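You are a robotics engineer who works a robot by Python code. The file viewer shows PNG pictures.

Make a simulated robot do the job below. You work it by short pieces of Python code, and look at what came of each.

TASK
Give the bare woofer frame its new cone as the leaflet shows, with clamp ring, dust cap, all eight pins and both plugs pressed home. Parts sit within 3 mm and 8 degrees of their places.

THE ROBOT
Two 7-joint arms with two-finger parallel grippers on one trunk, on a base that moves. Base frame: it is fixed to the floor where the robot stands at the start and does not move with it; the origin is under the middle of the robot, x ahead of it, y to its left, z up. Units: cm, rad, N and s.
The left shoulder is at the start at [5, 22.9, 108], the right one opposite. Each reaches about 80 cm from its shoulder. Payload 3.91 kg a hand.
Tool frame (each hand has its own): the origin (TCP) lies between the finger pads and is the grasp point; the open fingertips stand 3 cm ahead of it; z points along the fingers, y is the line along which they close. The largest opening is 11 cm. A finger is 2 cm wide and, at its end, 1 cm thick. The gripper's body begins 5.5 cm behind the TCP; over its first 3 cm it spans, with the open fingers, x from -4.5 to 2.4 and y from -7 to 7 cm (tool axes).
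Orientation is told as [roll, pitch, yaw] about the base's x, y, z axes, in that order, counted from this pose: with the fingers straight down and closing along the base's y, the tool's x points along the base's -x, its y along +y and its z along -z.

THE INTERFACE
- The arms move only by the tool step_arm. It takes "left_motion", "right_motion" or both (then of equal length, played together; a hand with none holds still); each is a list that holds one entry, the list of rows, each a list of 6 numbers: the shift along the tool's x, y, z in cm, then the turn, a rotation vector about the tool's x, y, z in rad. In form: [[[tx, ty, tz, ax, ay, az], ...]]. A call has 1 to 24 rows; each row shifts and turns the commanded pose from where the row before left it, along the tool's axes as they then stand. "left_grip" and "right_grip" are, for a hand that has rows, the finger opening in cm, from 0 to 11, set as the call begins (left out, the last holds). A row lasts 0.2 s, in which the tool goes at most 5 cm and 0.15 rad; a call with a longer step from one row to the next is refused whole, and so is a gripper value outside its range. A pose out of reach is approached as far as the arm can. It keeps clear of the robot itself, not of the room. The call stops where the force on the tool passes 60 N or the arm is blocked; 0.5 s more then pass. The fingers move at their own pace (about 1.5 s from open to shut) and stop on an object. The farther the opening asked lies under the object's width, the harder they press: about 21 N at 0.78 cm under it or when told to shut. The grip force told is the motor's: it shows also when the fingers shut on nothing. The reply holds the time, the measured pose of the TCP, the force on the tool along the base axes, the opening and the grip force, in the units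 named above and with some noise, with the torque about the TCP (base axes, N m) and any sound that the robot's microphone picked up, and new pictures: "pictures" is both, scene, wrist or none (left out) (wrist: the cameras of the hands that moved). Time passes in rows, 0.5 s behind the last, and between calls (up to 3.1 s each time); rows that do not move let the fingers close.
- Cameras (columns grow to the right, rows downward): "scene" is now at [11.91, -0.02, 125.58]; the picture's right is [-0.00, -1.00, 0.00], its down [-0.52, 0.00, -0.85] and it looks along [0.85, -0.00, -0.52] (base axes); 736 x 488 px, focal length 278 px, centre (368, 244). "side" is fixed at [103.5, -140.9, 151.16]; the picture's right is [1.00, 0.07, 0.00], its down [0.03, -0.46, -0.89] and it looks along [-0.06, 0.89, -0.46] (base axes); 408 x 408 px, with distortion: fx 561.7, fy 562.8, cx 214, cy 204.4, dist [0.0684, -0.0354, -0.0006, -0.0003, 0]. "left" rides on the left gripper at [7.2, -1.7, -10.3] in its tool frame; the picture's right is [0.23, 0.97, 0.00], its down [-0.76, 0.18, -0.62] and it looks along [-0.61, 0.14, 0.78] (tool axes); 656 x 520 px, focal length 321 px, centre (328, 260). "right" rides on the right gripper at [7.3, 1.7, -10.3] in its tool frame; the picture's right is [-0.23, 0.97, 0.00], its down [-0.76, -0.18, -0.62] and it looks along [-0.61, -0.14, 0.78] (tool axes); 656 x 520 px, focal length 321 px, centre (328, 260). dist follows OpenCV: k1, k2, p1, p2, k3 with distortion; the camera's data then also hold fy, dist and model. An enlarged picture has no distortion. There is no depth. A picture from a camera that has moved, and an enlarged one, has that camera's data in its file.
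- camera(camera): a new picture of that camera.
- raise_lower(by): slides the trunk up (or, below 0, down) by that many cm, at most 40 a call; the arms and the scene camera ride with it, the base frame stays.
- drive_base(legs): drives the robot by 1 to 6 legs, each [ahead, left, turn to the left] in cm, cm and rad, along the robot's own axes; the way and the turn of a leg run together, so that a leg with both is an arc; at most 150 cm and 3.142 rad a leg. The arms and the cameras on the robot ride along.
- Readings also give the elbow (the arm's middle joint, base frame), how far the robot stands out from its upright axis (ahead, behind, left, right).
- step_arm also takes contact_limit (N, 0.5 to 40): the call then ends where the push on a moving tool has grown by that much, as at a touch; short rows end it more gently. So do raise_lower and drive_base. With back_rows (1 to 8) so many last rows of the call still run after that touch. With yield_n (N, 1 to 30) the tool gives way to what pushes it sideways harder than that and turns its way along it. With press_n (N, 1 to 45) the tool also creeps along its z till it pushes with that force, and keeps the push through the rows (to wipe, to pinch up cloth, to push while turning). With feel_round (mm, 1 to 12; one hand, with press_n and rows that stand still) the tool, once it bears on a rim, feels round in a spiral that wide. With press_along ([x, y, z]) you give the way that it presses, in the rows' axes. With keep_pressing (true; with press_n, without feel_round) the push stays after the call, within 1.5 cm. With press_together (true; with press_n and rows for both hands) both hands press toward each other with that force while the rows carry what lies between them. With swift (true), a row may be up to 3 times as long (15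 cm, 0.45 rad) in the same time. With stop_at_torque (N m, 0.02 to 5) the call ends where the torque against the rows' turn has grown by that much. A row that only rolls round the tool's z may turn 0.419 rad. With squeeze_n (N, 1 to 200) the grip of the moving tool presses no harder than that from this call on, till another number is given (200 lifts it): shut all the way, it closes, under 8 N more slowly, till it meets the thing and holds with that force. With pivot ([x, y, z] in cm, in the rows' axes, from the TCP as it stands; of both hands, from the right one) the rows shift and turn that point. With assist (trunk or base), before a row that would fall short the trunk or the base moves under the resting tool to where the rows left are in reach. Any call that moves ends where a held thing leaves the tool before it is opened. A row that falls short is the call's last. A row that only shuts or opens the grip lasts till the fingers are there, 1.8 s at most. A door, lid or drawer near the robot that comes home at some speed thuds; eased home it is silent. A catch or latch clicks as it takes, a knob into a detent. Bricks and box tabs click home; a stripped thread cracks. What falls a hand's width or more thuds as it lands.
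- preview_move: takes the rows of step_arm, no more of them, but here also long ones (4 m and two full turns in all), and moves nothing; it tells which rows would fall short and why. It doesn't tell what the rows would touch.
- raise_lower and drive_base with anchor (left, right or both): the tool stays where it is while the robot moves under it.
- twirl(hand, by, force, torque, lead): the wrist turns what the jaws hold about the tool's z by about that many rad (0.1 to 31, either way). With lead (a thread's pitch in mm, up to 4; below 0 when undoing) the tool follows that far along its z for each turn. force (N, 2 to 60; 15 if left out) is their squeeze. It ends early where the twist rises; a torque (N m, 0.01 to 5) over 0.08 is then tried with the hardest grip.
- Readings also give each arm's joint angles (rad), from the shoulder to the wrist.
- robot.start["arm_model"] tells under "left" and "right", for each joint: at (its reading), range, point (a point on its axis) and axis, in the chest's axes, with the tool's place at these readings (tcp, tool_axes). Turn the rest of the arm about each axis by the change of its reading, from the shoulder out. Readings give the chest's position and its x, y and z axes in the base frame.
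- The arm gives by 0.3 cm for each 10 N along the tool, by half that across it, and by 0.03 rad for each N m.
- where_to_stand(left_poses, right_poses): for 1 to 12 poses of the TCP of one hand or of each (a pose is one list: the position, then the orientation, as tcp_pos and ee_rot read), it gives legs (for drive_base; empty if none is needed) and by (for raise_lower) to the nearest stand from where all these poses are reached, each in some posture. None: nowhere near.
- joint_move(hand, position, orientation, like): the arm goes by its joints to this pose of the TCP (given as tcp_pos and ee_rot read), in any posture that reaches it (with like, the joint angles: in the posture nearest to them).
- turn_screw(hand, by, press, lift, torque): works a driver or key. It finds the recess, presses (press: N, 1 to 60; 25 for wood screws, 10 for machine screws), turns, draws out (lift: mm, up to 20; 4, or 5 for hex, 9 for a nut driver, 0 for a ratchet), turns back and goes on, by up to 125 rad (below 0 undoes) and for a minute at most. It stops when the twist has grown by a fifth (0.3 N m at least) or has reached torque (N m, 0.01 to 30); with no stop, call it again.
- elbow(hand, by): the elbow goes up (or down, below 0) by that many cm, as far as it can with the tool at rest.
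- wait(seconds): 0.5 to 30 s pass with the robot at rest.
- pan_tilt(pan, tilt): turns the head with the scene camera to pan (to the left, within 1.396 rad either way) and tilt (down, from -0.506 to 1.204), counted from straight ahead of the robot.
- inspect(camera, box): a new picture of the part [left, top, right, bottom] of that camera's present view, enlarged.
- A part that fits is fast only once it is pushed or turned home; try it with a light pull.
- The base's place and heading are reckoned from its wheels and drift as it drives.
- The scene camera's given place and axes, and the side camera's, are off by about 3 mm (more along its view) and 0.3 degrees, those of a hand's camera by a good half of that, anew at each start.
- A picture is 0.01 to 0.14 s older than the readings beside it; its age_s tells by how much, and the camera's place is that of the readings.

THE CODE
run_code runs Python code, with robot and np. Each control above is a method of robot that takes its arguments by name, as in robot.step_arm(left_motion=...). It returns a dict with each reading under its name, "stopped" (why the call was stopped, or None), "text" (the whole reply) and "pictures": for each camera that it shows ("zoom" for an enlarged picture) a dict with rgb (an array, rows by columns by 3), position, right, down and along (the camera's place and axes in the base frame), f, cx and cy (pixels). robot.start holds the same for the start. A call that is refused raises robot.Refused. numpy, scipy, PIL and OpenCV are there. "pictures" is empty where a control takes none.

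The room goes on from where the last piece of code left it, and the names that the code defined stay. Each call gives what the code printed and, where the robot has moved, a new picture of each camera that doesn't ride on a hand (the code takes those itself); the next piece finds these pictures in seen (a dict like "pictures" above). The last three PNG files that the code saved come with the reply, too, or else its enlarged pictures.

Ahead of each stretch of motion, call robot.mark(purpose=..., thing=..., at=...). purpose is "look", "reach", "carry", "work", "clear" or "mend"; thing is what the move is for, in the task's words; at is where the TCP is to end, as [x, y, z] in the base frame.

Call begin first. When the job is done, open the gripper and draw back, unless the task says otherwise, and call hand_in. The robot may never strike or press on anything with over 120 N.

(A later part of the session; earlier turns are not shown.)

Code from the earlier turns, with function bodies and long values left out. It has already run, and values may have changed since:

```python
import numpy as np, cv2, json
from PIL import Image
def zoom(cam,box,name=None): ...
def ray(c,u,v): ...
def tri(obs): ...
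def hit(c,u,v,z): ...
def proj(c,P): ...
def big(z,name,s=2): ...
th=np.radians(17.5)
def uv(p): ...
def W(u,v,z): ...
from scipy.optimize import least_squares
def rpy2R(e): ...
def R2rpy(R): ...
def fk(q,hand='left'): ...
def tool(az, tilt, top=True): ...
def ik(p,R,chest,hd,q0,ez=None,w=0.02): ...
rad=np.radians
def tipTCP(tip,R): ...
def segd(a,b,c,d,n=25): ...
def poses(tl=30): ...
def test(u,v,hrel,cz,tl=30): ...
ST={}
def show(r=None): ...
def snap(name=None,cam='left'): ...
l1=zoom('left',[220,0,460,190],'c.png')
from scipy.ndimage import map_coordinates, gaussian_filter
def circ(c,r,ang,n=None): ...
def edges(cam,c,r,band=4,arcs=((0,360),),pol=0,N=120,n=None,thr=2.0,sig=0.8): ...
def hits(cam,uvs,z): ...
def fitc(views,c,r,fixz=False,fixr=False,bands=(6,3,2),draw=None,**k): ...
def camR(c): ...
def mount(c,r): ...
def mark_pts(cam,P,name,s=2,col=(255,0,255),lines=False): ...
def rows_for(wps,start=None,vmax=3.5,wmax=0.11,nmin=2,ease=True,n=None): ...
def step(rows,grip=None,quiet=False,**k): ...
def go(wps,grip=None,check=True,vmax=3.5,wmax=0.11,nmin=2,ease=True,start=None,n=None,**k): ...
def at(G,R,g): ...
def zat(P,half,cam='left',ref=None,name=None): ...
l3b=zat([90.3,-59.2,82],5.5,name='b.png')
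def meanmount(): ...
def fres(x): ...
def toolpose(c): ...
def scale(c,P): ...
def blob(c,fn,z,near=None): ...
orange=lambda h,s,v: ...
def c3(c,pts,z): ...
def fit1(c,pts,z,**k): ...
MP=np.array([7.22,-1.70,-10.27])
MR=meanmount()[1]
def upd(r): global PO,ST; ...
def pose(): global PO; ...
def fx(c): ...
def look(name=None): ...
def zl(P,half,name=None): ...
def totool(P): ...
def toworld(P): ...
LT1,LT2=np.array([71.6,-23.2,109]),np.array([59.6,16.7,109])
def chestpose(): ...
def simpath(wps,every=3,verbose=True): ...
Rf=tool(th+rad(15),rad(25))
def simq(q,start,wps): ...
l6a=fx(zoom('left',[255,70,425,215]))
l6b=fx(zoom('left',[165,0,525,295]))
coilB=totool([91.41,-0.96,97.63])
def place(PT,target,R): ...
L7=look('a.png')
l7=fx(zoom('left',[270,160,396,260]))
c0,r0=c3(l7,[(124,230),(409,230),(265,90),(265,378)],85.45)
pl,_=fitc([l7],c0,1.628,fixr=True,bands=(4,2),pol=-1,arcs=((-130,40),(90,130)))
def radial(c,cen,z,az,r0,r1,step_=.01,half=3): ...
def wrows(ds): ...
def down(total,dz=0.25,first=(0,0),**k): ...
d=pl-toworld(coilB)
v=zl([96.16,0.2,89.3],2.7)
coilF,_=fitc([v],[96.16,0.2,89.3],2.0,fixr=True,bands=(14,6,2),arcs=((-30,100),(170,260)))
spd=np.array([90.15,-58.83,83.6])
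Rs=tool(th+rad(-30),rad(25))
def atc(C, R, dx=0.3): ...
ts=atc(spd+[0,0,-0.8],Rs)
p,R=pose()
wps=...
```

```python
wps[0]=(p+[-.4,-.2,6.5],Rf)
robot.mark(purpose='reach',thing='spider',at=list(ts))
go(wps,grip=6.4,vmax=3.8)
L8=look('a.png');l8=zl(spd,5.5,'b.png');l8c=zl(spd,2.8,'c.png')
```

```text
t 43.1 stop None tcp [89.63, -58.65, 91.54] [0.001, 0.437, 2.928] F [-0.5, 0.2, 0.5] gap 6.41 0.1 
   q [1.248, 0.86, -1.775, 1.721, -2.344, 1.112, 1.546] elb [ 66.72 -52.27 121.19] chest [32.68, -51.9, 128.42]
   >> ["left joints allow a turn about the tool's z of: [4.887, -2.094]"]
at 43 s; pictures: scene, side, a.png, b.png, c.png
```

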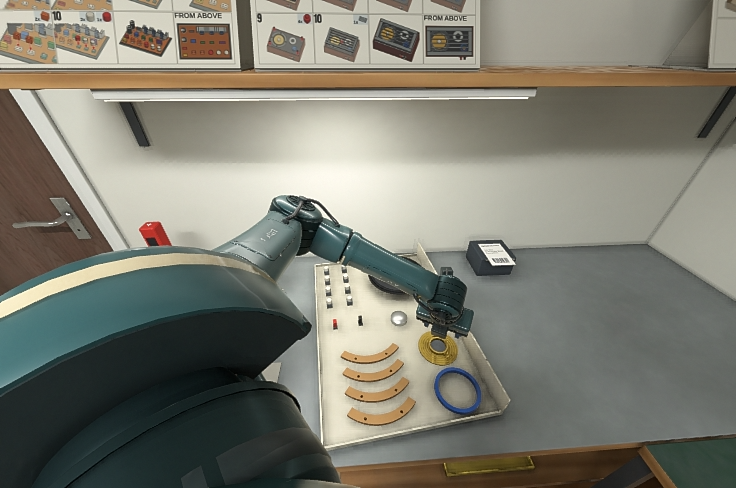

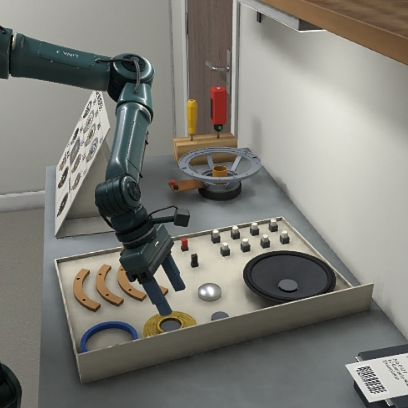

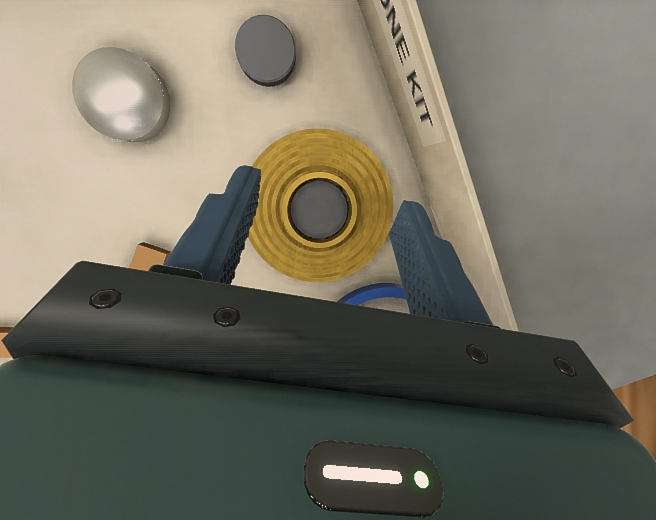

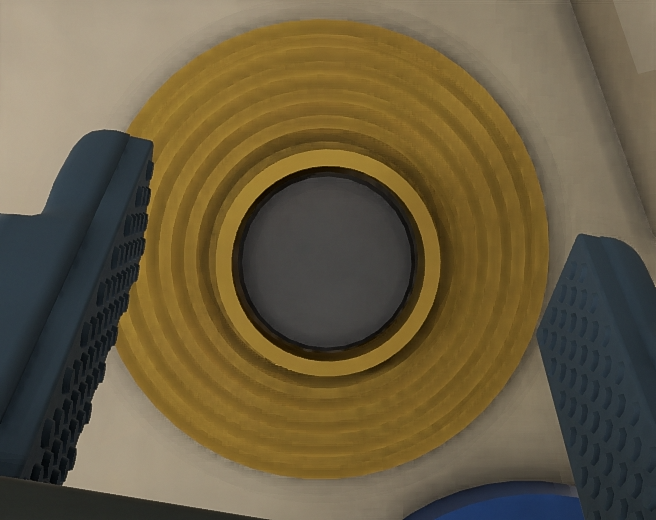

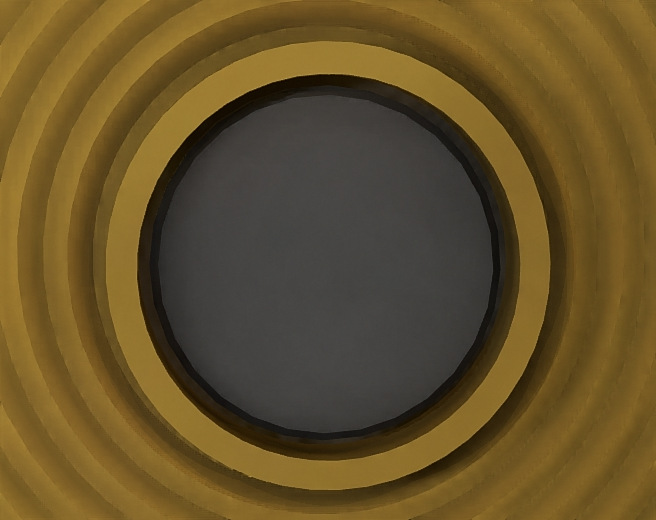

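```python
def fxo(c):
    R=camR(c)@MR.T;d=dict(c);d['tp']=(np.array(c['position'])-R@MP,R);return fx(d)
def eqz(a_,c1,b_,c2):
    h1=c1['position'][2];h2=c2['position'][2];k1=a_[1]/(h1-a_[0][2]);k2=b_[1]/(h2-b_[0][2]);z=(k1*h1-k2*h2)/(k1-k2);return round(z,2),round(k1*(h1-z),3)
o3=fxo(l3b)
a_=fit1(l8c,[(106,266),(550,266),(328,41),(328,490)],83.6,pol=-1);b_=fit1(o3,[(208,280),(442,280),(325,166),(325,394)],83.6,pol=-1);print('collar',eqz(a_,l8c,b_,o3));spd=a_[0]
fit1(l8c,[(138,266),(520,266),(328,74),(328,460)],83.6,pol=1)
a_=fit1(l8,[(549,250),(322,19),(322,479),(130,130),(121,355)],82.6,arcs=((-130,30),));b_=fit1(o3,[(80,262),(558,262),(320,28),(320,496)],82.6);print('disc',eqz(a_,l8,b_,o3))
sd=zoom('side',[135,290,205,360]);big(sd,'a.png')
for zz in (83.6,): fit1(sd,[(125,200),(275,200),(200,155)],zz,arcs=((0,180),))
```

```text
circle [ 90.051 -58.828  83.6  ] r 2.395 n [120] med res 0.002
  circle [ 90.086 -58.874  83.6  ] r 2.401 n [120] med res 0.002
collar (np.float64(83.47), np.float64(2.41))
  circle [ 90.05  -58.828  83.6  ] r 2.063 n [120] med res 0.001
  circle [ 90.036 -58.845  82.6  ] r 5.059 n [53] med res 0.003
  circle [ 90.043 -58.9    82.6  ] r 5.056 n [119] med res 0.004
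disc (np.float64(82.64), np.float64(5.05))
  circle [ 89.74  -58.779  83.6  ] r 2.268 n [46] med res 0.027
at 43 s; pictures: a.png
```

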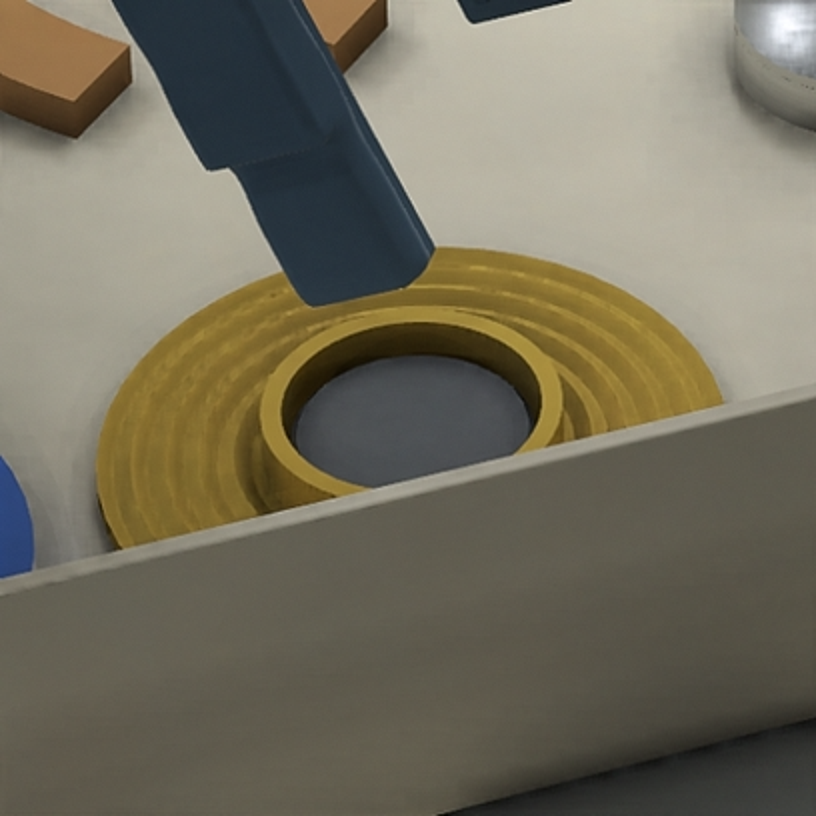

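```python
spd=np.array([90.05,-58.83,83.5])
ts=atc(spd+[0,0,-0.72],Rs,dx=0.25)
go([(ts,Rs)],vmax=1.5,contact_limit=4)
step([[0]*6],grip=0,squeeze_n=14)
v=zl(spd,2.9,'a.png');c1,_=fitc([v],spd,2.075,fixr=True,bands=(14,6,2),pol=1,arcs=((-80,40),(110,230)));spT=totool(c1);print(spT)
big(zoom('side',[135,290,205,360]),'b.png')
```

```text
t 45.7 stop None tcp [89.54, -58.77, 85.93] [0.001, 0.436, 2.921] F [0.6, 0.3, 0.5] gap 6.41 0.1 
   q [1.148, 0.789, -1.81, 1.585, -2.426, 1.0, 1.585] elb [ 66.02 -53.45 118.41] chest [32.84, -51.94, 128.63]
   >> ["left joints allow a turn about the tool's z of: [4.887, -2.094]"]
t 46.9 stop None tcp [89.54, -58.78, 85.95] [0.001, 0.436, 2.921] F [-0.5, -0.1, -0.5] gap 4.69 12.0 
   q [1.148, 0.789, -1.81, 1.585, -2.426, 1.0, 1.585] elb [ 66.02 -53.45 118.41] chest [32.83, -51.93, 128.63]
   >> ["left joints allow a turn about the tool's z of: [4.887, -2.094]"]
  circle [ 90.008 -58.841  83.548] r 2.075 n [80] med res 0.001
[-0.56962516 -0.01187771  2.38109556]
at 47 s; pictures: scene, side, a.png, b.png
```

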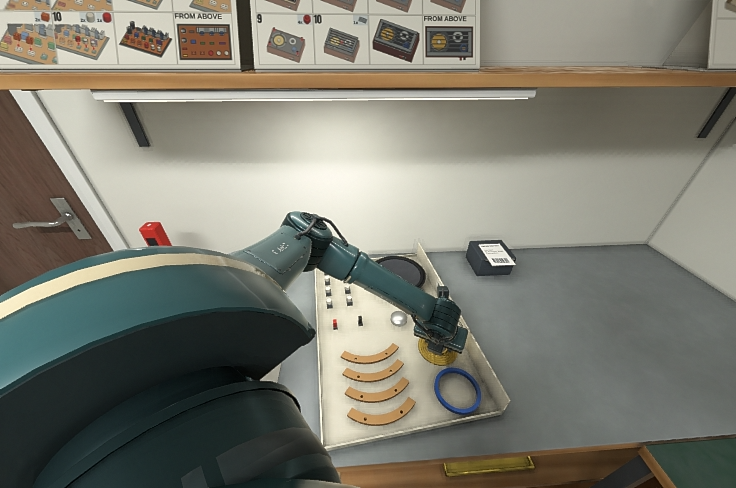

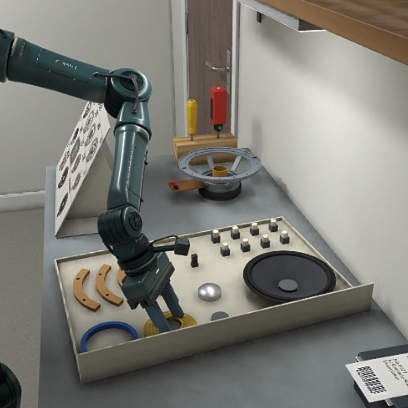

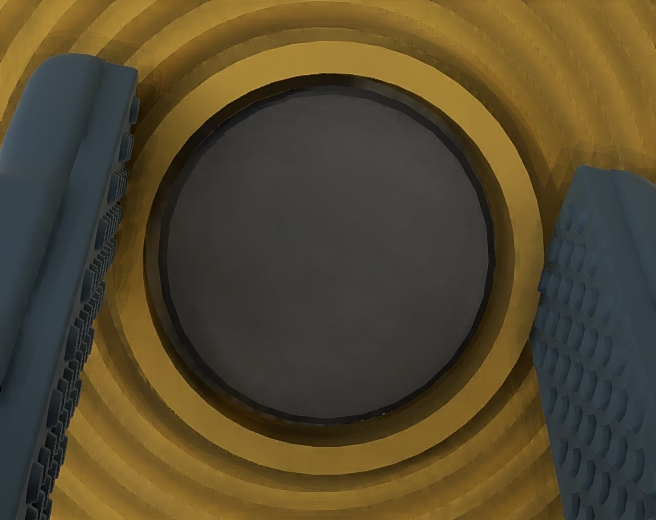

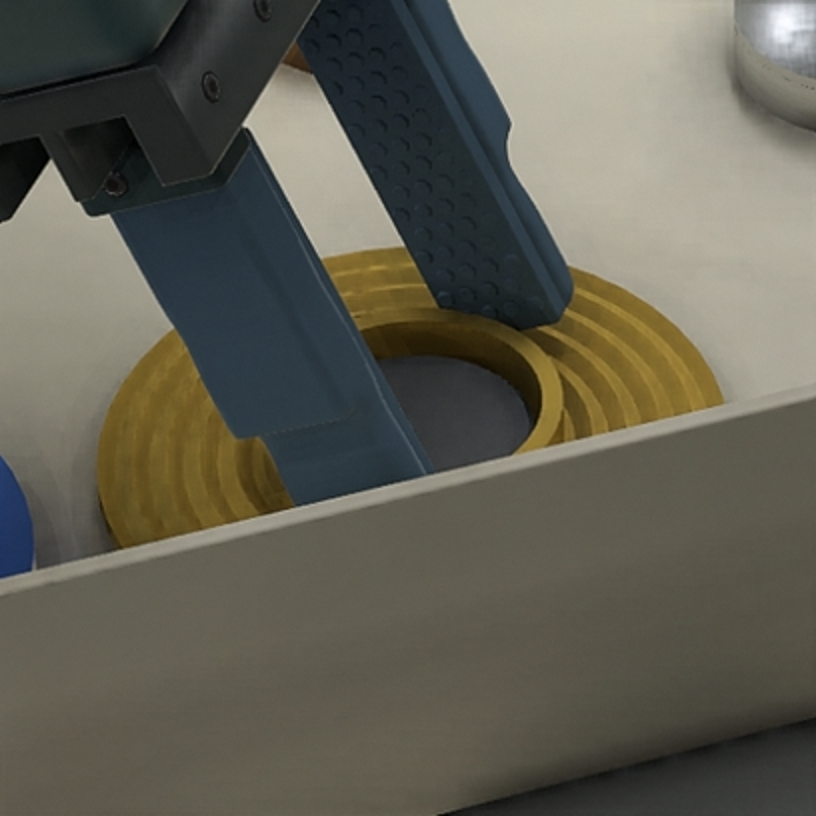

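```python
def simmin(wps,**k):
    rows,path=rows_for(wps,**k);q=np.array(ST['left_joint angles']);ch,hd=chestpose();mc=99;me=0;md=0
    for p,R in path:
        q,e,pts=ik(p,R,ch,hd,q);me=max(me,e);md=max(md,np.linalg.norm(pts[5]-pts[1]))
        mc=min(mc,segd(pts[1],pts[3],LT1,LT2)-1,segd(pts[3],pts[5],LT1,LT2),segd(pts[5],p,LT1,LT2))
    print(f'  sim err {me:.2f} clr {mc:.1f} dmax {md:.1f} rows {len(rows)} q {q.round(2)}');return me,mc
def sgo(wps,minclr=10,vmax=3.8,wmax=0.11,**k):
    me,mc=simmin(wps,vmax=vmax,wmax=wmax)
    assert me<0.2 and mc>=minclr,'path not clear'
    return go(wps,vmax=vmax,wmax=wmax,**k)
p,R=pose()
t1=place(spT,coilF+[0,0,2.1],Rf)
robot.mark(purpose='carry',thing='spider',at=list(place(spT,[96.18,.2,87.5],Rf)))
wps=[(p+[0,0,3.5],Rs),(p+[0,3,10],Rs),(W(80,-58,100),tool(th+rad(-10),rad(25))),(W(88,-35,100),tool(th+rad(8),rad(25))),(t1+[0,0,3],Rf),(t1,Rf)]
sgo(wps)
L9=look('a.png');l9=zl(toworld(spT),2.9,'b.png');big(zoom('side',[170,125,270,225]),'c.png')
```

```text
sim err 0.00 clr 13.7 dmax 53.2 rows 23 q [ 1.35  1.74 -2.08  1.16 -1.55  0.56  0.74]
t 52.0 stop None tcp [95.53, -0.11, 93.89] [-0.003, 0.439, -2.574] F [0.1, -0.1, 0.0] gap 4.67 12.6 
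   q [1.354, 1.754, -2.075, 1.178, -1.576, 0.574, 0.75] elb [ 58.89 -27.39 128.03] chest [32.69, -51.98, 128.28]
   >> ["left joints allow a turn about the tool's z of: [3.665, -2.269]"]
at 52 s; pictures: scene, side, a.png, b.png, c.png
```

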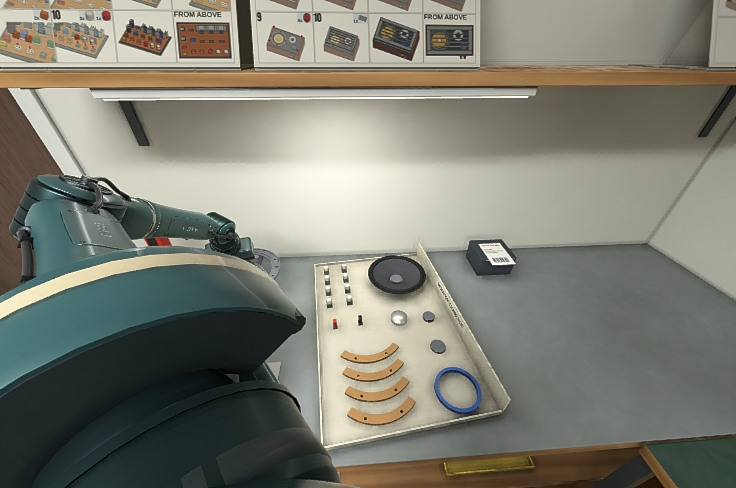

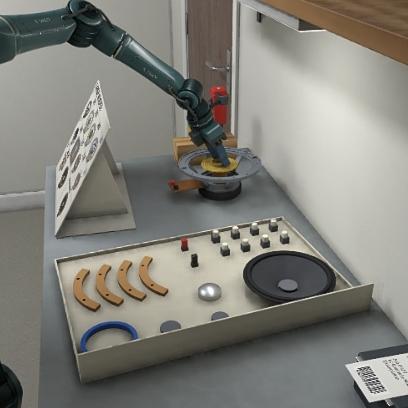

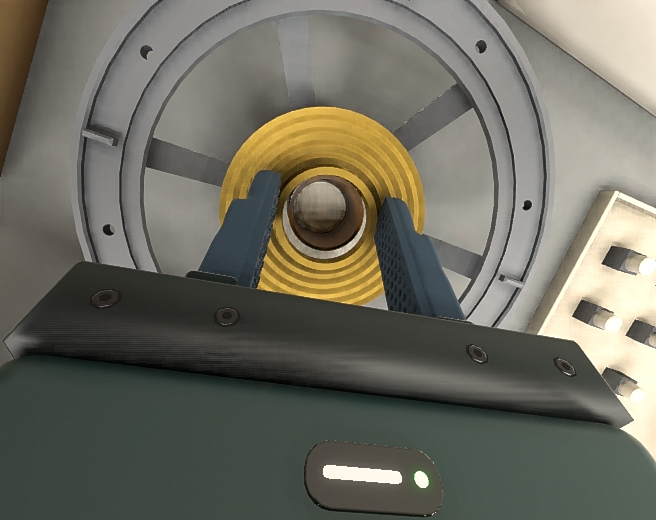

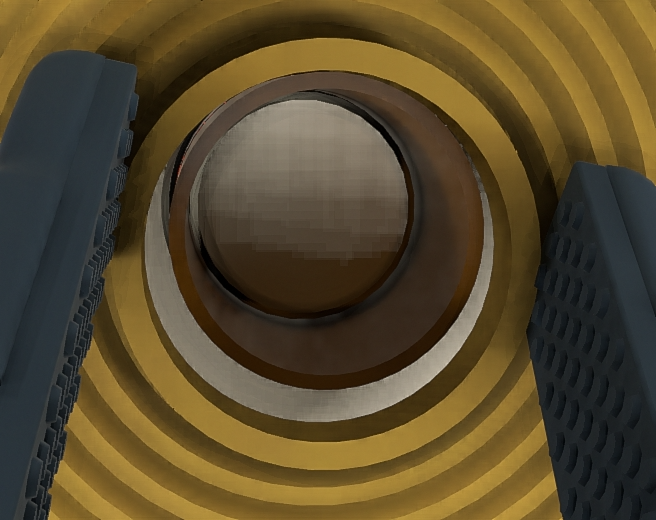

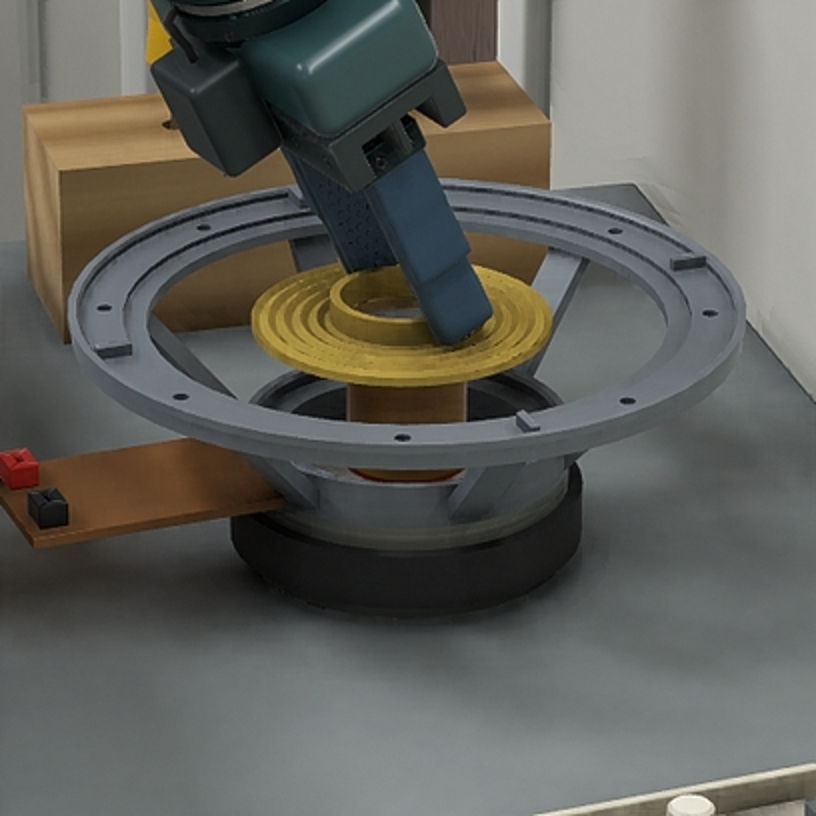

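```python
c1,_=fitc([l9],toworld(spT),2.41,fixr=True,bands=(8,4,2),pol=-1,arcs=((-40,90),(170,260)));print(totool(c1),spT)
c0,r0=c3(l9,[(168,232),(484,232),(326,390),(215,345),(440,343)],89.35)
c2,_=fitc([l9],c0,2.0,fixr=True,bands=(5,2),pol=1,arcs=((100,320),))
pts=[(146,250),(493,250),(320,421),(200,375),(445,370)]
for L in (1.0,1.1,1.2): fit1(l9,pts,c1[2]-L,pol=-1,arcs=((120,300),))
```

```text
circle [96.022  0.198 91.439] r 2.41 n [72] med res 0.002
[-0.5759972  -0.01420279  2.38883134] [-0.56962516 -0.01187771  2.38109556]
  circle [96.209  0.133 89.374] r 2.0 n [69] med res 0.001
  circle [96.022  0.199 90.439] r 2.08 n [60] med res 0.002
  circle [96.02   0.185 90.339] r 2.093 n [60] med res 0.002
  circle [96.017  0.171 90.239] r 2.106 n [60] med res 0.002
at 52 s; pictures: none, as the robot has not moved
```

```python
d=c2-c1
ds=[[d[0],d[1],-0.1],[0,0,-.15]]+[[0,0,-0.25]]*19
r=step(wrows(ds),contact_limit=3)
print('collar top',toworld(spT));look('a.png');l9=zl(toworld(spT),6,'b.png');big(zoom('side',[170,125,270,225]),'c.png')
```

```text
t 56.1 stop stopped in row 18 (left hand): the force on the tool changed by as much as was asked; the commanded pose now lies on the row's line, as far along as the tool got tcp [95.75, -0.18, 89.95] [-0.003, 0.437, -2.574] F [-0.5, -0.6, 0.3] gap 4.67 12.3 
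   q [1.292, 1.632, -2.218, 1.075, -1.386, 0.421, 0.71] elb [ 61.03 -30.37 127.49] chest [32.69, -51.99, 128.28]
   >> ["left joints allow a turn about the tool's z of: [3.665, -2.269]", "stopped in row 18 (left hand): the force on the tool changed by as much as was asked; the commanded pose now lies on the row's line, as far along as the tool got"]
collar top [96.2113125   0.10587682 87.54856526]
at 56 s; pictures: scene, side, a.png, b.png, c.png
```

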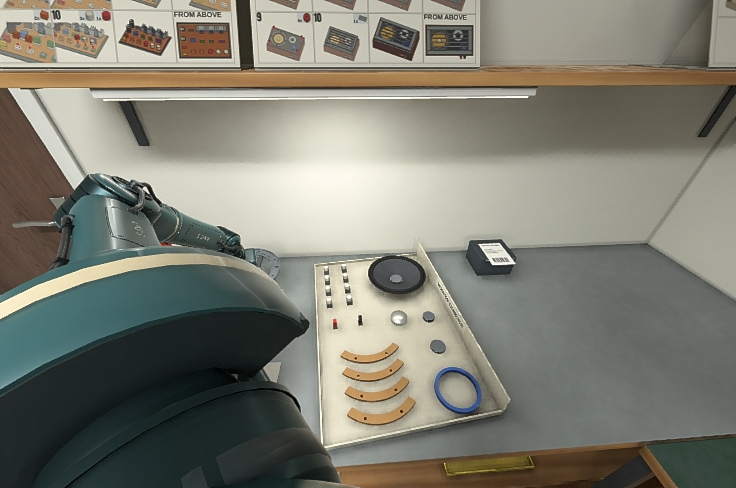

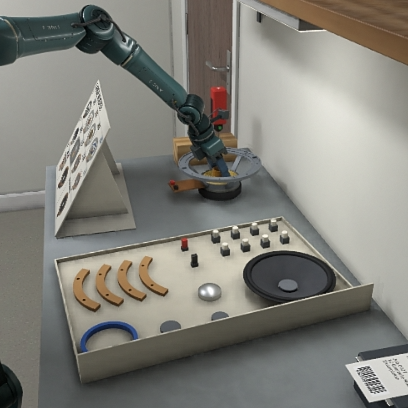

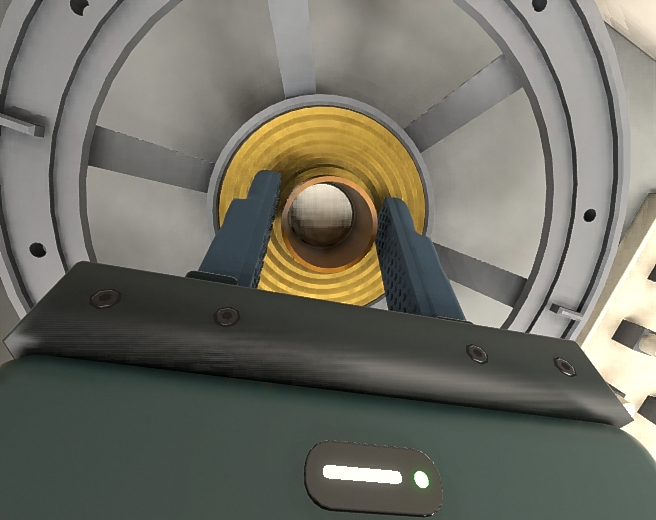

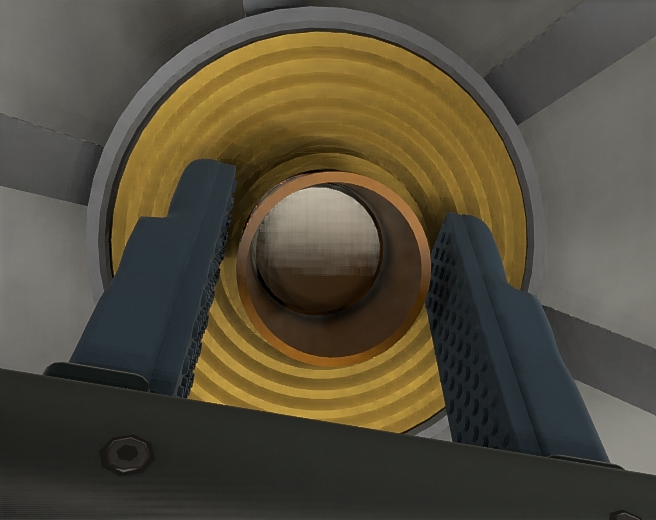

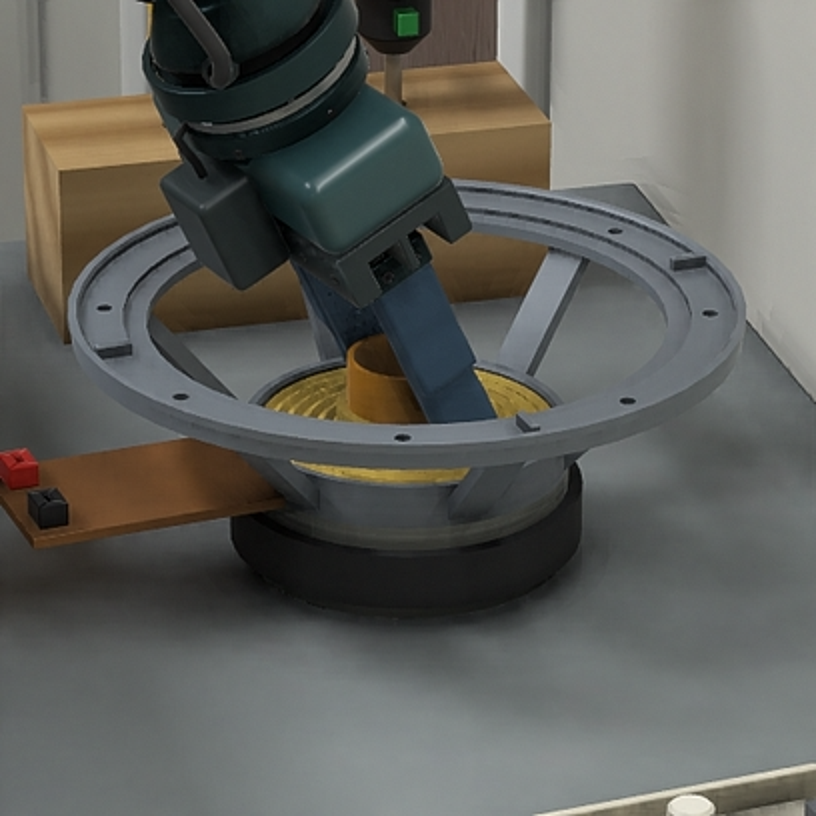

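```python
C=np.array([96.19,0.16,0])
def azr(P): d=np.array(P)[:2]-C[:2];return round(np.degrees(np.arctan2(d[1],d[0])),1),round(np.linalg.norm(d),2)
for nm,pp,zz in [('spoke',(603,270),86.5),('spoke',(822,363),86.5),('spoke',(848,603),86.5),('spoke',(427,433),86.5),('hole',(288,114),90.9),('hole',(1013,112),90.9),('hole',(1128,486),90.9),('hole',(983,817),90.9),('hole',(681,961),90.9),('hole',(176,519),90.9),('rib',(178,296),91.2),('rib',(1095,673),91.2),('rib',(512,950),91.2)]:
    print(nm,azr(hit(l6b,pp[0]/2,pp[1]/2,zz)))
robot.mark(purpose='clear',thing='spider',at=list(pose()[0]+[0,0,7]))
step([[0]*6],grip=6.0,quiet=True)
ring=np.array([79.85,-63.55,83.3]);Rg=tool(rad(-21),rad(17))
tr=atc(ring+[0,0,-0.5],Rg,dx=0.4)
p,R=pose()
robot.mark(purpose='reach',thing='clamp ring',at=list(tr))
go([(p+[-.2,-.1,7],Rf)],vmax=3,ease=False,quiet=True)
L10=look('b.png')
wps=[(W(87,-36,100),tool(th+rad(8),rad(25))),(W(74,-64,100),tool(th+rad(-20),rad(22))),(tr+[0,0,7.5],Rg)]
sgo(wps,grip=11)
L11=look('a.png');l11=zl(ring,6.5,'c.png')
```

```text
spoke (np.float64(54.3), np.float64(5.7))
spoke (np.float64(-5.2), np.float64(5.78))
spoke (np.float64(-64.9), np.float64(5.72))
spoke (np.float64(113.8), np.float64(5.56))
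hole (np.float64(91.8), np.float64(10.14))
hole (np.float64(2.2), np.float64(10.14))
hole (np.float64(-42.7), np.float64(10.13))
hole (np.float64(-87.7), np.float64(10.1))
hole (np.float64(-132.9), np.float64(10.08))
hole (np.float64(137.0), np.float64(10.14))
rib (np.float64(114.1), np.float64(10.33))
rib (np.float64(-65.4), np.float64(10.28))
rib (np.float64(-155.3), np.float64(10.23))
  sim err 0.00 clr 13.7 dmax 50.9 rows 22 q [ 1.25  0.74 -1.73  1.89 -2.23  1.28  1.55]
t 62.4 stop None tcp [79.69, -63.39, 93.49] [0.0, 0.299, 2.775] F [0.4, -0.1, 0.3] gap 11.01 0.1 
   q [1.267, 0.749, -1.744, 1.895, -2.225, 1.271, 1.552] elb [ 66.28 -55.78 120.55] chest [32.71, -51.88, 128.09]
   >> ["left joints allow a turn about the tool's z of: [4.887, -2.094]"]
at 62 s; pictures: scene, side, b.png, a.png, c.png
```

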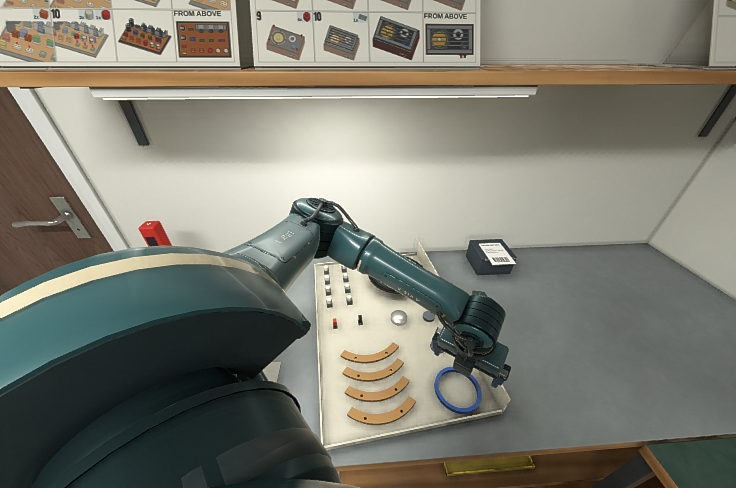

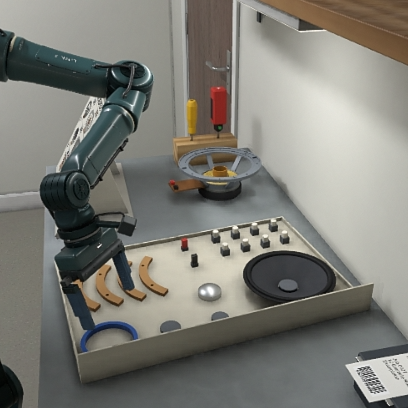

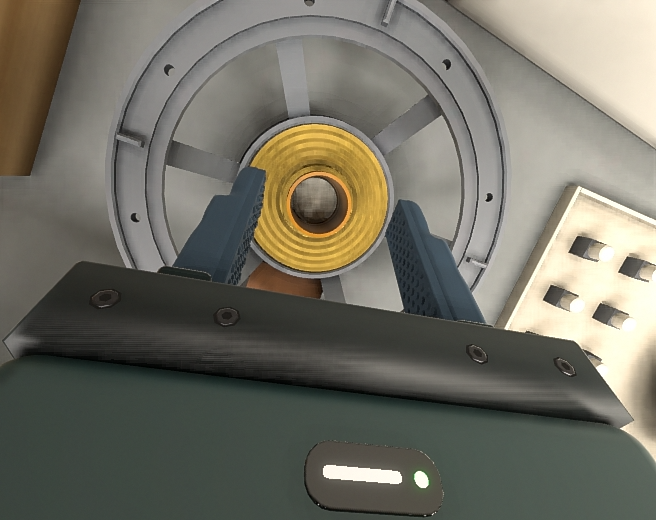

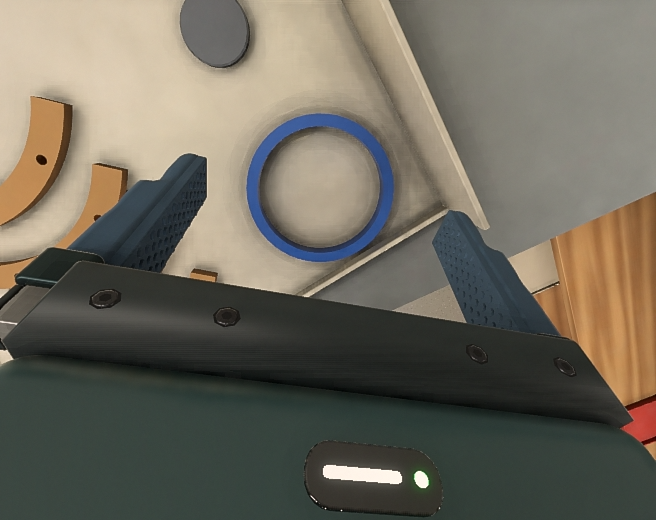

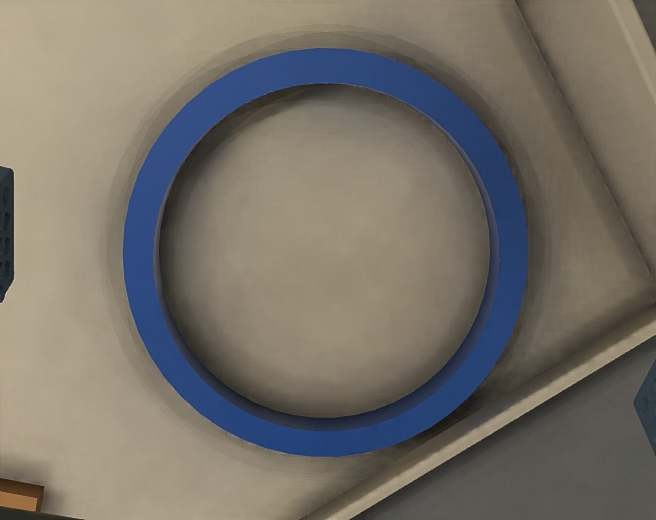

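```python
o1=fxo(l1)
a_=fit1(l11,[(123,255),(528,250),(325,47),(325,457)],83.4);b_=fit1(o1,[(294,410),(472,405),(385,315),(380,503)],83.4,bands=(3,2));print('ring',eqz(a_,l11,b_,o1))
ri=fit1(l11,[(153,255),(499,250),(325,84),(325,431)],83.4,bands=(3,2))
rb=fit1(l11,[(160,255),(490,250),(325,417),(210,365)],82.4,bands=(3,2),arcs=((90,250),))
ring=a_[0]
w1=[hit(L11,303,295,83.9),hit(L11,443,206,83.9)];w2=[hit(L11,343,0,82.4),hit(L11,443,203,82.4)];w3=[hit(L11,380,0,88),hit(L11,480,228,88)]
print(w1,w2,w3)
def side(w,P): d=(w[1]-w[0])[:2];d/=np.linalg.norm(d);return round(float(np.cross(d,(np.array(P)-w[0])[:2])),2)
for az in (-21,-27,-33):
    Rg=tool(rad(az),rad(17));tr=atc(ring+[0,0,-0.55],Rg,dx=0.4)
    pts=[tr+Rg@np.array([x,6.5 if z>0.6 else 7.1,z]) for x in (-1,1) for z in (3,0.6,-2)]
    print(az,'front',[side(w1,p_) for p_ in pts],'high',[side(w2,p_) for p_ in pts],'centre',side(w1,ring),side(w2,ring),side(w3,ring))
```

```text
circle [ 79.674 -63.471  83.4  ] r 5.058 n [120] med res 0.003
  circle [ 79.816 -63.458  83.4  ] r 5.045 n [120] med res 0.014
ring (np.float64(83.51), np.float64(5.034))
  circle [ 79.669 -63.472  83.4  ] r 4.32 n [120] med res 0.005
  circle [ 79.695 -63.467  82.4  ] r 4.305 n [53] med res 0.004
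[array([ 72.45024089, -60.9249975 ,  83.9       ]), array([ 77.59918667, -71.76735588,  83.9       ])] [array([ 90.55599058, -66.51157764,  82.4       ]), array([ 77.39789246, -72.37115032,  82.4       ])] [array([ 88.72191086, -67.3417617 ,  88.        ]), array([ 77.09409069, -72.31759298,  88.        ])]
-21 front [0.45, -0.47, -0.99, 1.77, 0.85, 0.33] high [-2.89, -2.96, -3.5, -1.54, -1.61, -2.15] centre 5.43 -7.2 -7.12
-27 front [0.04, -0.86, -1.33, 1.21, 0.3, -0.16] high [-3.43, -3.59, -4.18, -1.94, -2.11, -2.7] centre 5.43 -7.2 -7.12
-33 front [-0.31, -1.19, -1.59, 0.69, -0.19, -0.59] high [-4.0, -4.26, -4.9, -2.4, -2.66, -3.3] centre 5.43 -7.2 -7.12
at 62 s; pictures: none, as the robot has not moved
```

```python
ring=np.array([79.675,-63.47,83.45]);Rg=tool(rad(-15),rad(17));tr=atc(ring+[0,0,-0.58],Rg,dx=0.4)
go([(tr+[0,0,3.5],Rg),(tr,Rg)],vmax=1.8,contact_limit=4)
step([[0]*6],grip=0,squeeze_n=200)
look('a.png');v=zl(ring,6,'b.png');c1,_=fitc([v],ring,5.05,fixr=True,bands=(10,4,2),arcs=((-60,30),(130,200)));rgT=totool(c1);print(rgT)
```

```text
t 65.8 stop None tcp [79.39, -63.36, 86.03] [0.001, 0.296, 2.882] F [0.3, -0.1, -1.0] gap 11.01 0.0 
   q [1.115, 0.663, -1.768, 1.726, -2.353, 1.189, 1.669] elb [ 64.67 -56.86 116.55] chest [32.71, -51.88, 128.09]
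   >> ["left joints allow a turn about the tool's z of: [5.061, -1.92]"]
t 66.8 stop None tcp [79.35, -63.39, 86.02] [0.003, 0.296, 2.882] F [-0.1, 0.1, -0.5] gap 9.92 21.4 
   q [1.114, 0.663, -1.766, 1.728, -2.353, 1.189, 1.67] elb [ 64.67 -56.86 116.55] chest [32.71, -51.87, 128.09]
   >> ["left joints allow a turn about the tool's z of: [5.061, -1.92]"]
  circle [ 79.766 -63.404  83.501] r 5.05 n [34] med res 0.004
[-0.42898322 -0.0104461   2.49923818]
at 67 s; pictures: scene, side, a.png, b.png
```

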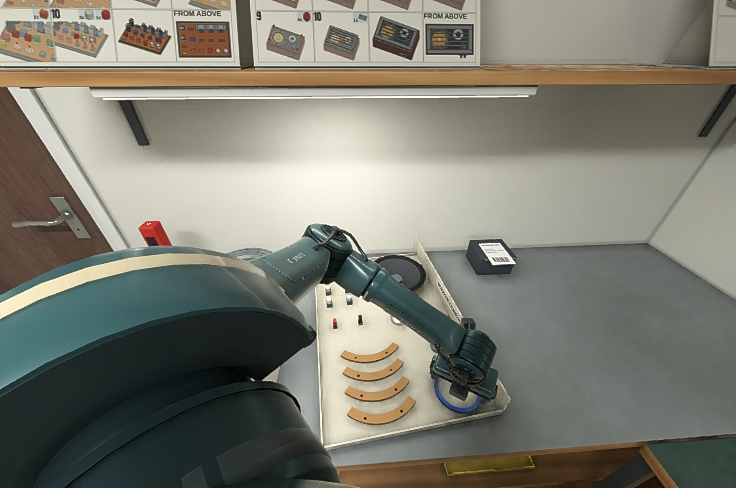

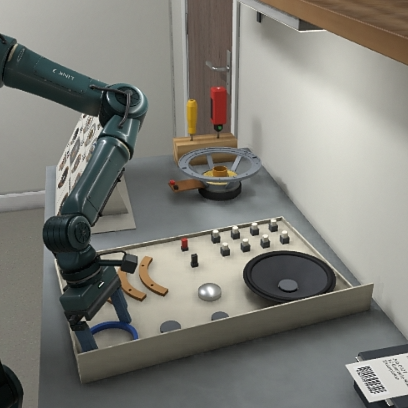

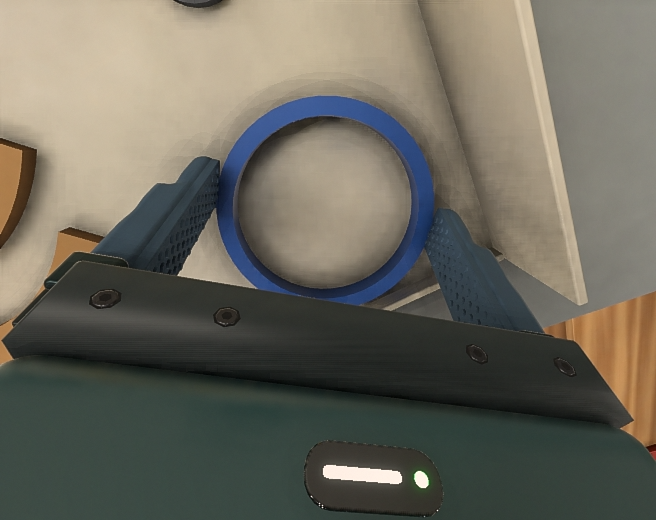

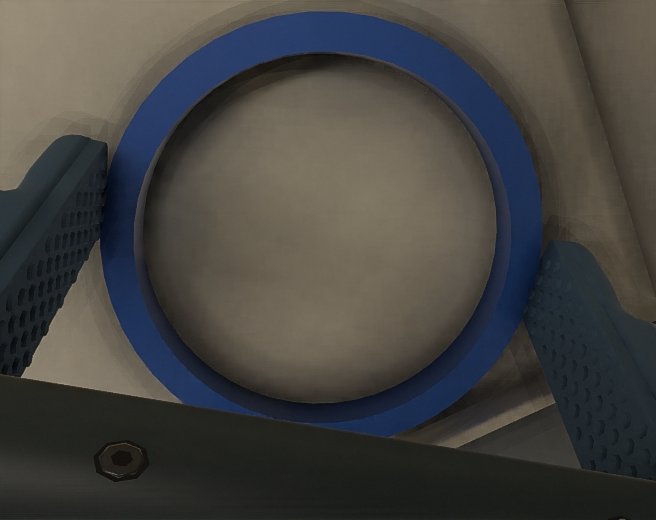

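```python
p,R=pose();Rr2=tool(rad(54.5),rad(17))
t1=place(rgT,[96.19,0.16,89.0],Rr2)
robot.mark(purpose='carry',thing='clamp ring',at=list(place(rgT,[96.19,.16,87.7],Rr2)))
wps=[(p+[0,0,4],Rg),(p+[2,4,11],Rg),(W(78,-58,100),tool(th+rad(0),rad(17))),(W(88,-35,100),tool(th+rad(26),rad(17))),(t1+[0,0,5],Rr2),(t1,Rr2)]
sgo(wps)
L12=look('a.png');l12=zl(toworld(rgT),6,'b.png');big(zoom('side',[170,125,270,225]),'c.png')
```

```text
sim err 0.00 clr 14.3 dmax 56.2 rows 26 q [ 1.19  1.57 -2.01  0.94 -1.3   0.74  0.95]
t 73.0 stop None tcp [95.92, -0.06, 91.86] [-0.005, 0.296, -2.192] F [0.9, 0.1, -0.1] gap 9.83 18.9 
   q [1.122, 1.583, -1.936, 0.953, -1.318, 0.749, 0.949] elb [ 61.95 -31.56 126.93] chest [32.6, -51.85, 128.06]
   >> ["left joints allow a turn about the tool's z of: [3.84, -1.92]"]
at 73 s; pictures: scene, side, a.png, b.png, c.png
```

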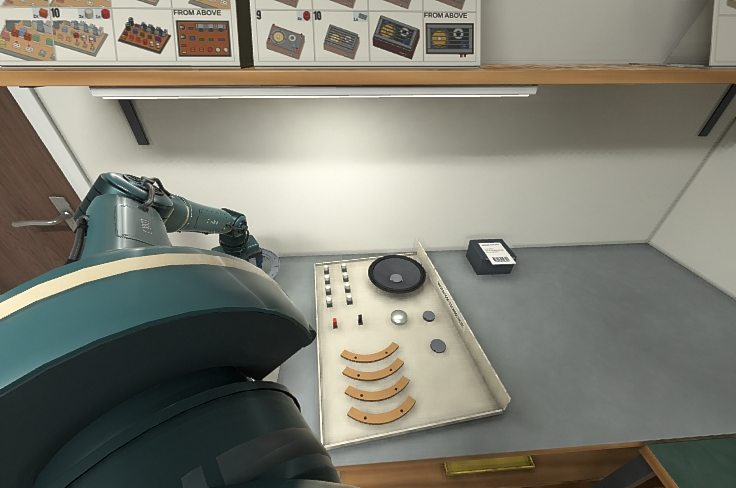

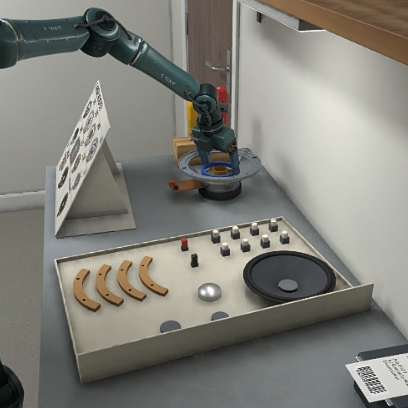

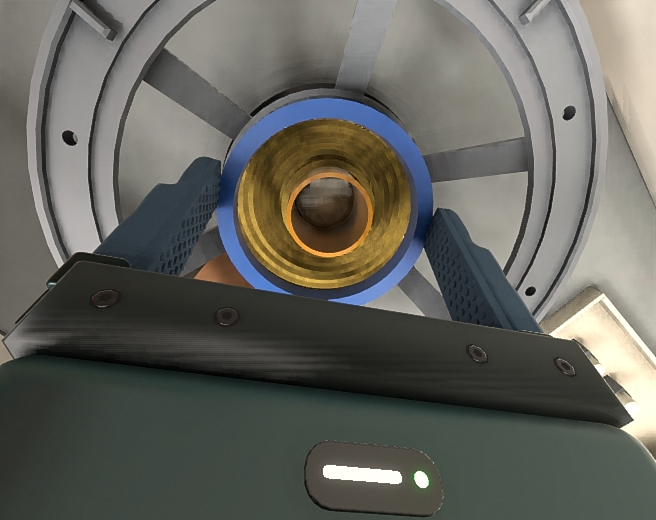

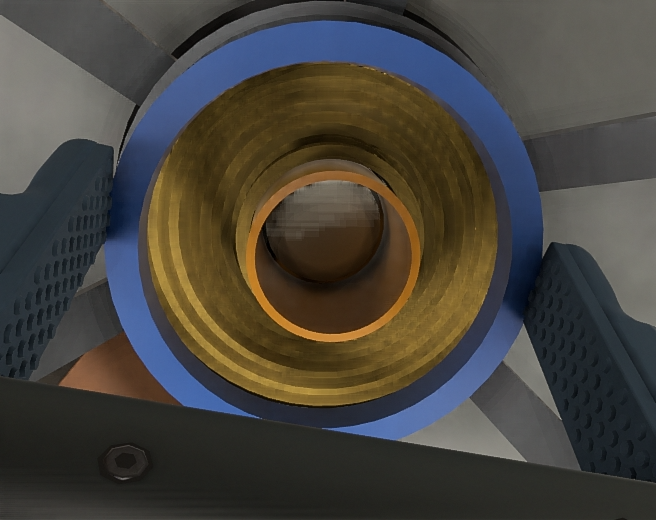

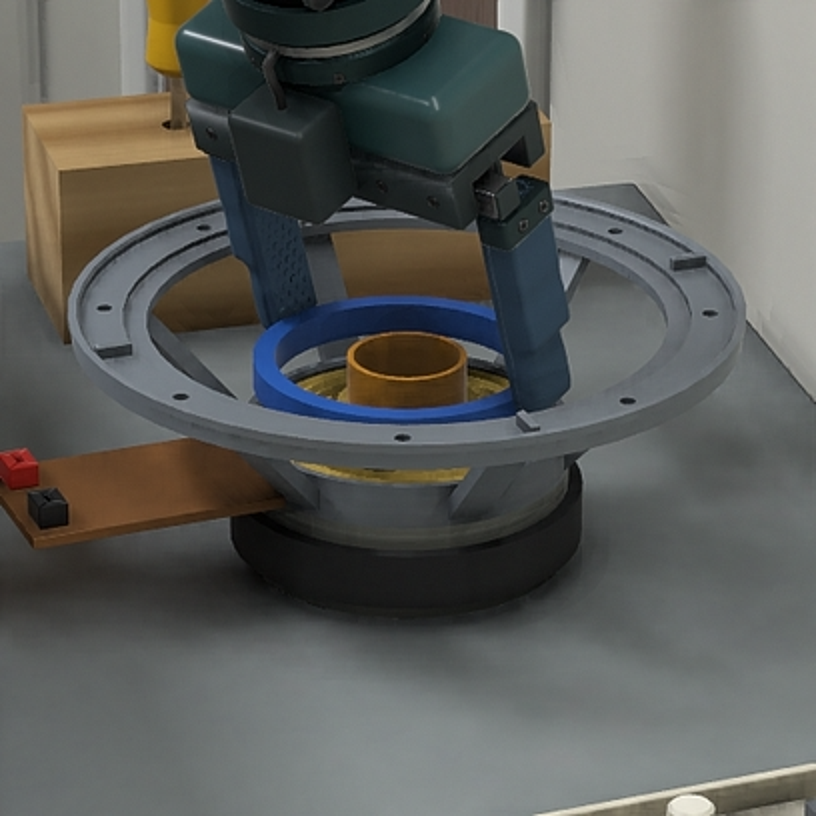

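```python
def fitbody(specs,c,n=(0,0,1),bands=(6,3,2),fixn=False,fixz=False,prior=None,draw=None):
    # specs: (cam, radius, height along the normal, edge options); fits centre and normal of a round body
    c=np.array(c,float);n=np.array(n,float);n/=n[2]
    for b in bands:
        nn=n/np.linalg.norm(n)
        E=[edges(v,c+h*nn,r,band=b,n=nn,**k) for v,r,h,k in specs]
        def f(x):
            m=np.array([*(n[:2] if fixn else x[3:5]),1]);m/=np.linalg.norm(m);out=[];cc=np.array([x[0],x[1],c[2] if fixz else x[2]])
            for (v,r,h,k),e in zip(specs,E):
                if not len(e): continue
                d=np.array(v['along'])+((e[:,0]-v['cx'])/v['f'])[:,None]*np.array(v['right'])+((e[:,1]-v['cy'])/v['f'])[:,None]*np.array(v['down']);o=np.array(v['position'])
                c0=cc+h*m;P=o+d*(((c0-o)@m)/(d@m))[:,None];out.append(np.linalg.norm(P-c0,axis=1)-r)
            return np.concatenate(out)
        s=least_squares(f,[*c,*n[:2]],loss='cauchy',f_scale=0.01)
        c=np.array([s.x[0],s.x[1],c[2] if fixz else s.x[2]])
        if not fixn:n=np.array([*s.x[3:5],1])
    n/=np.linalg.norm(n)
    if draw:
        v=specs[0][0];im=cv2.resize(v['rgb'],None,fx=2,fy=2,interpolation=cv2.INTER_CUBIC).copy()
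        for (vv,r,h,k),e in zip(specs,E):
            if vv is not v: continue
            for p in proj(v,circ(c+h*n,r,np.radians(np.arange(0,360,5)),n)): cv2.circle(im,(int(p[0]*2),int(p[1]*2)),1,(0,255,0),-1)
            for p in e: cv2.circle(im,(int(p[0]*2),int(p[1]*2)),2,(255,0,255),-1)
        Image.fromarray(im).save(draw)
    print('  body',c.round(3),'normal',n.round(3),'n',[len(e) for e in E],'med',np.median(np.abs(s.fun)).round(4));return c,n
c0,r0=c3(l12,[(105,232),(543,225),(328,21),(460,408),(160,385)],toworld(rgT)[2]);print(c0,r0)
rg,nr=fitbody([(l12,5.05,0,dict(arcs=((-20,130),(170,200),(260,310)))),(l12,4.313,0,dict(arcs=((0,360),)))],c0,bands=(5,3,2),draw='a.png')
print(totool(rg),rgT)
c0,r0=c3(l12,[(246,255),(420,255),(333,171),(333,342)],89.35);cl,_=fitc([l12],c0,2.0,fixr=True,bands=(3,2))
fitc([L12],[*cl[:2],86.95],5.49,fixr=True,fixz=True,bands=(2,),arcs=((30,110),))
for pp in ((69.5,138),(569.5,113),(531,291)): print(hit(L12,*pp,90.9))
```

```text
[96.03309111  0.10004986 89.29034982] 5.056762030204989
  body [96.046  0.123 89.275] normal [ 0.005 -0.009  1.   ] n [73, 120] med 0.0036
[-0.53031252  0.00378929  2.48410102] [-0.42898322 -0.0104461   2.49923818]
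  circle [96.197  0.193 89.405] r 2.0 n [118] med res 0.003
  circle [96.187  0.254 86.95 ] r 5.49 n [24] med res 0.006
[88.72700983  7.10806019 90.9       ]
[106.3212637    0.61849961  90.9       ]
[103.63896351  -6.6300689   90.9       ]
at 73 s; pictures: a.png
```

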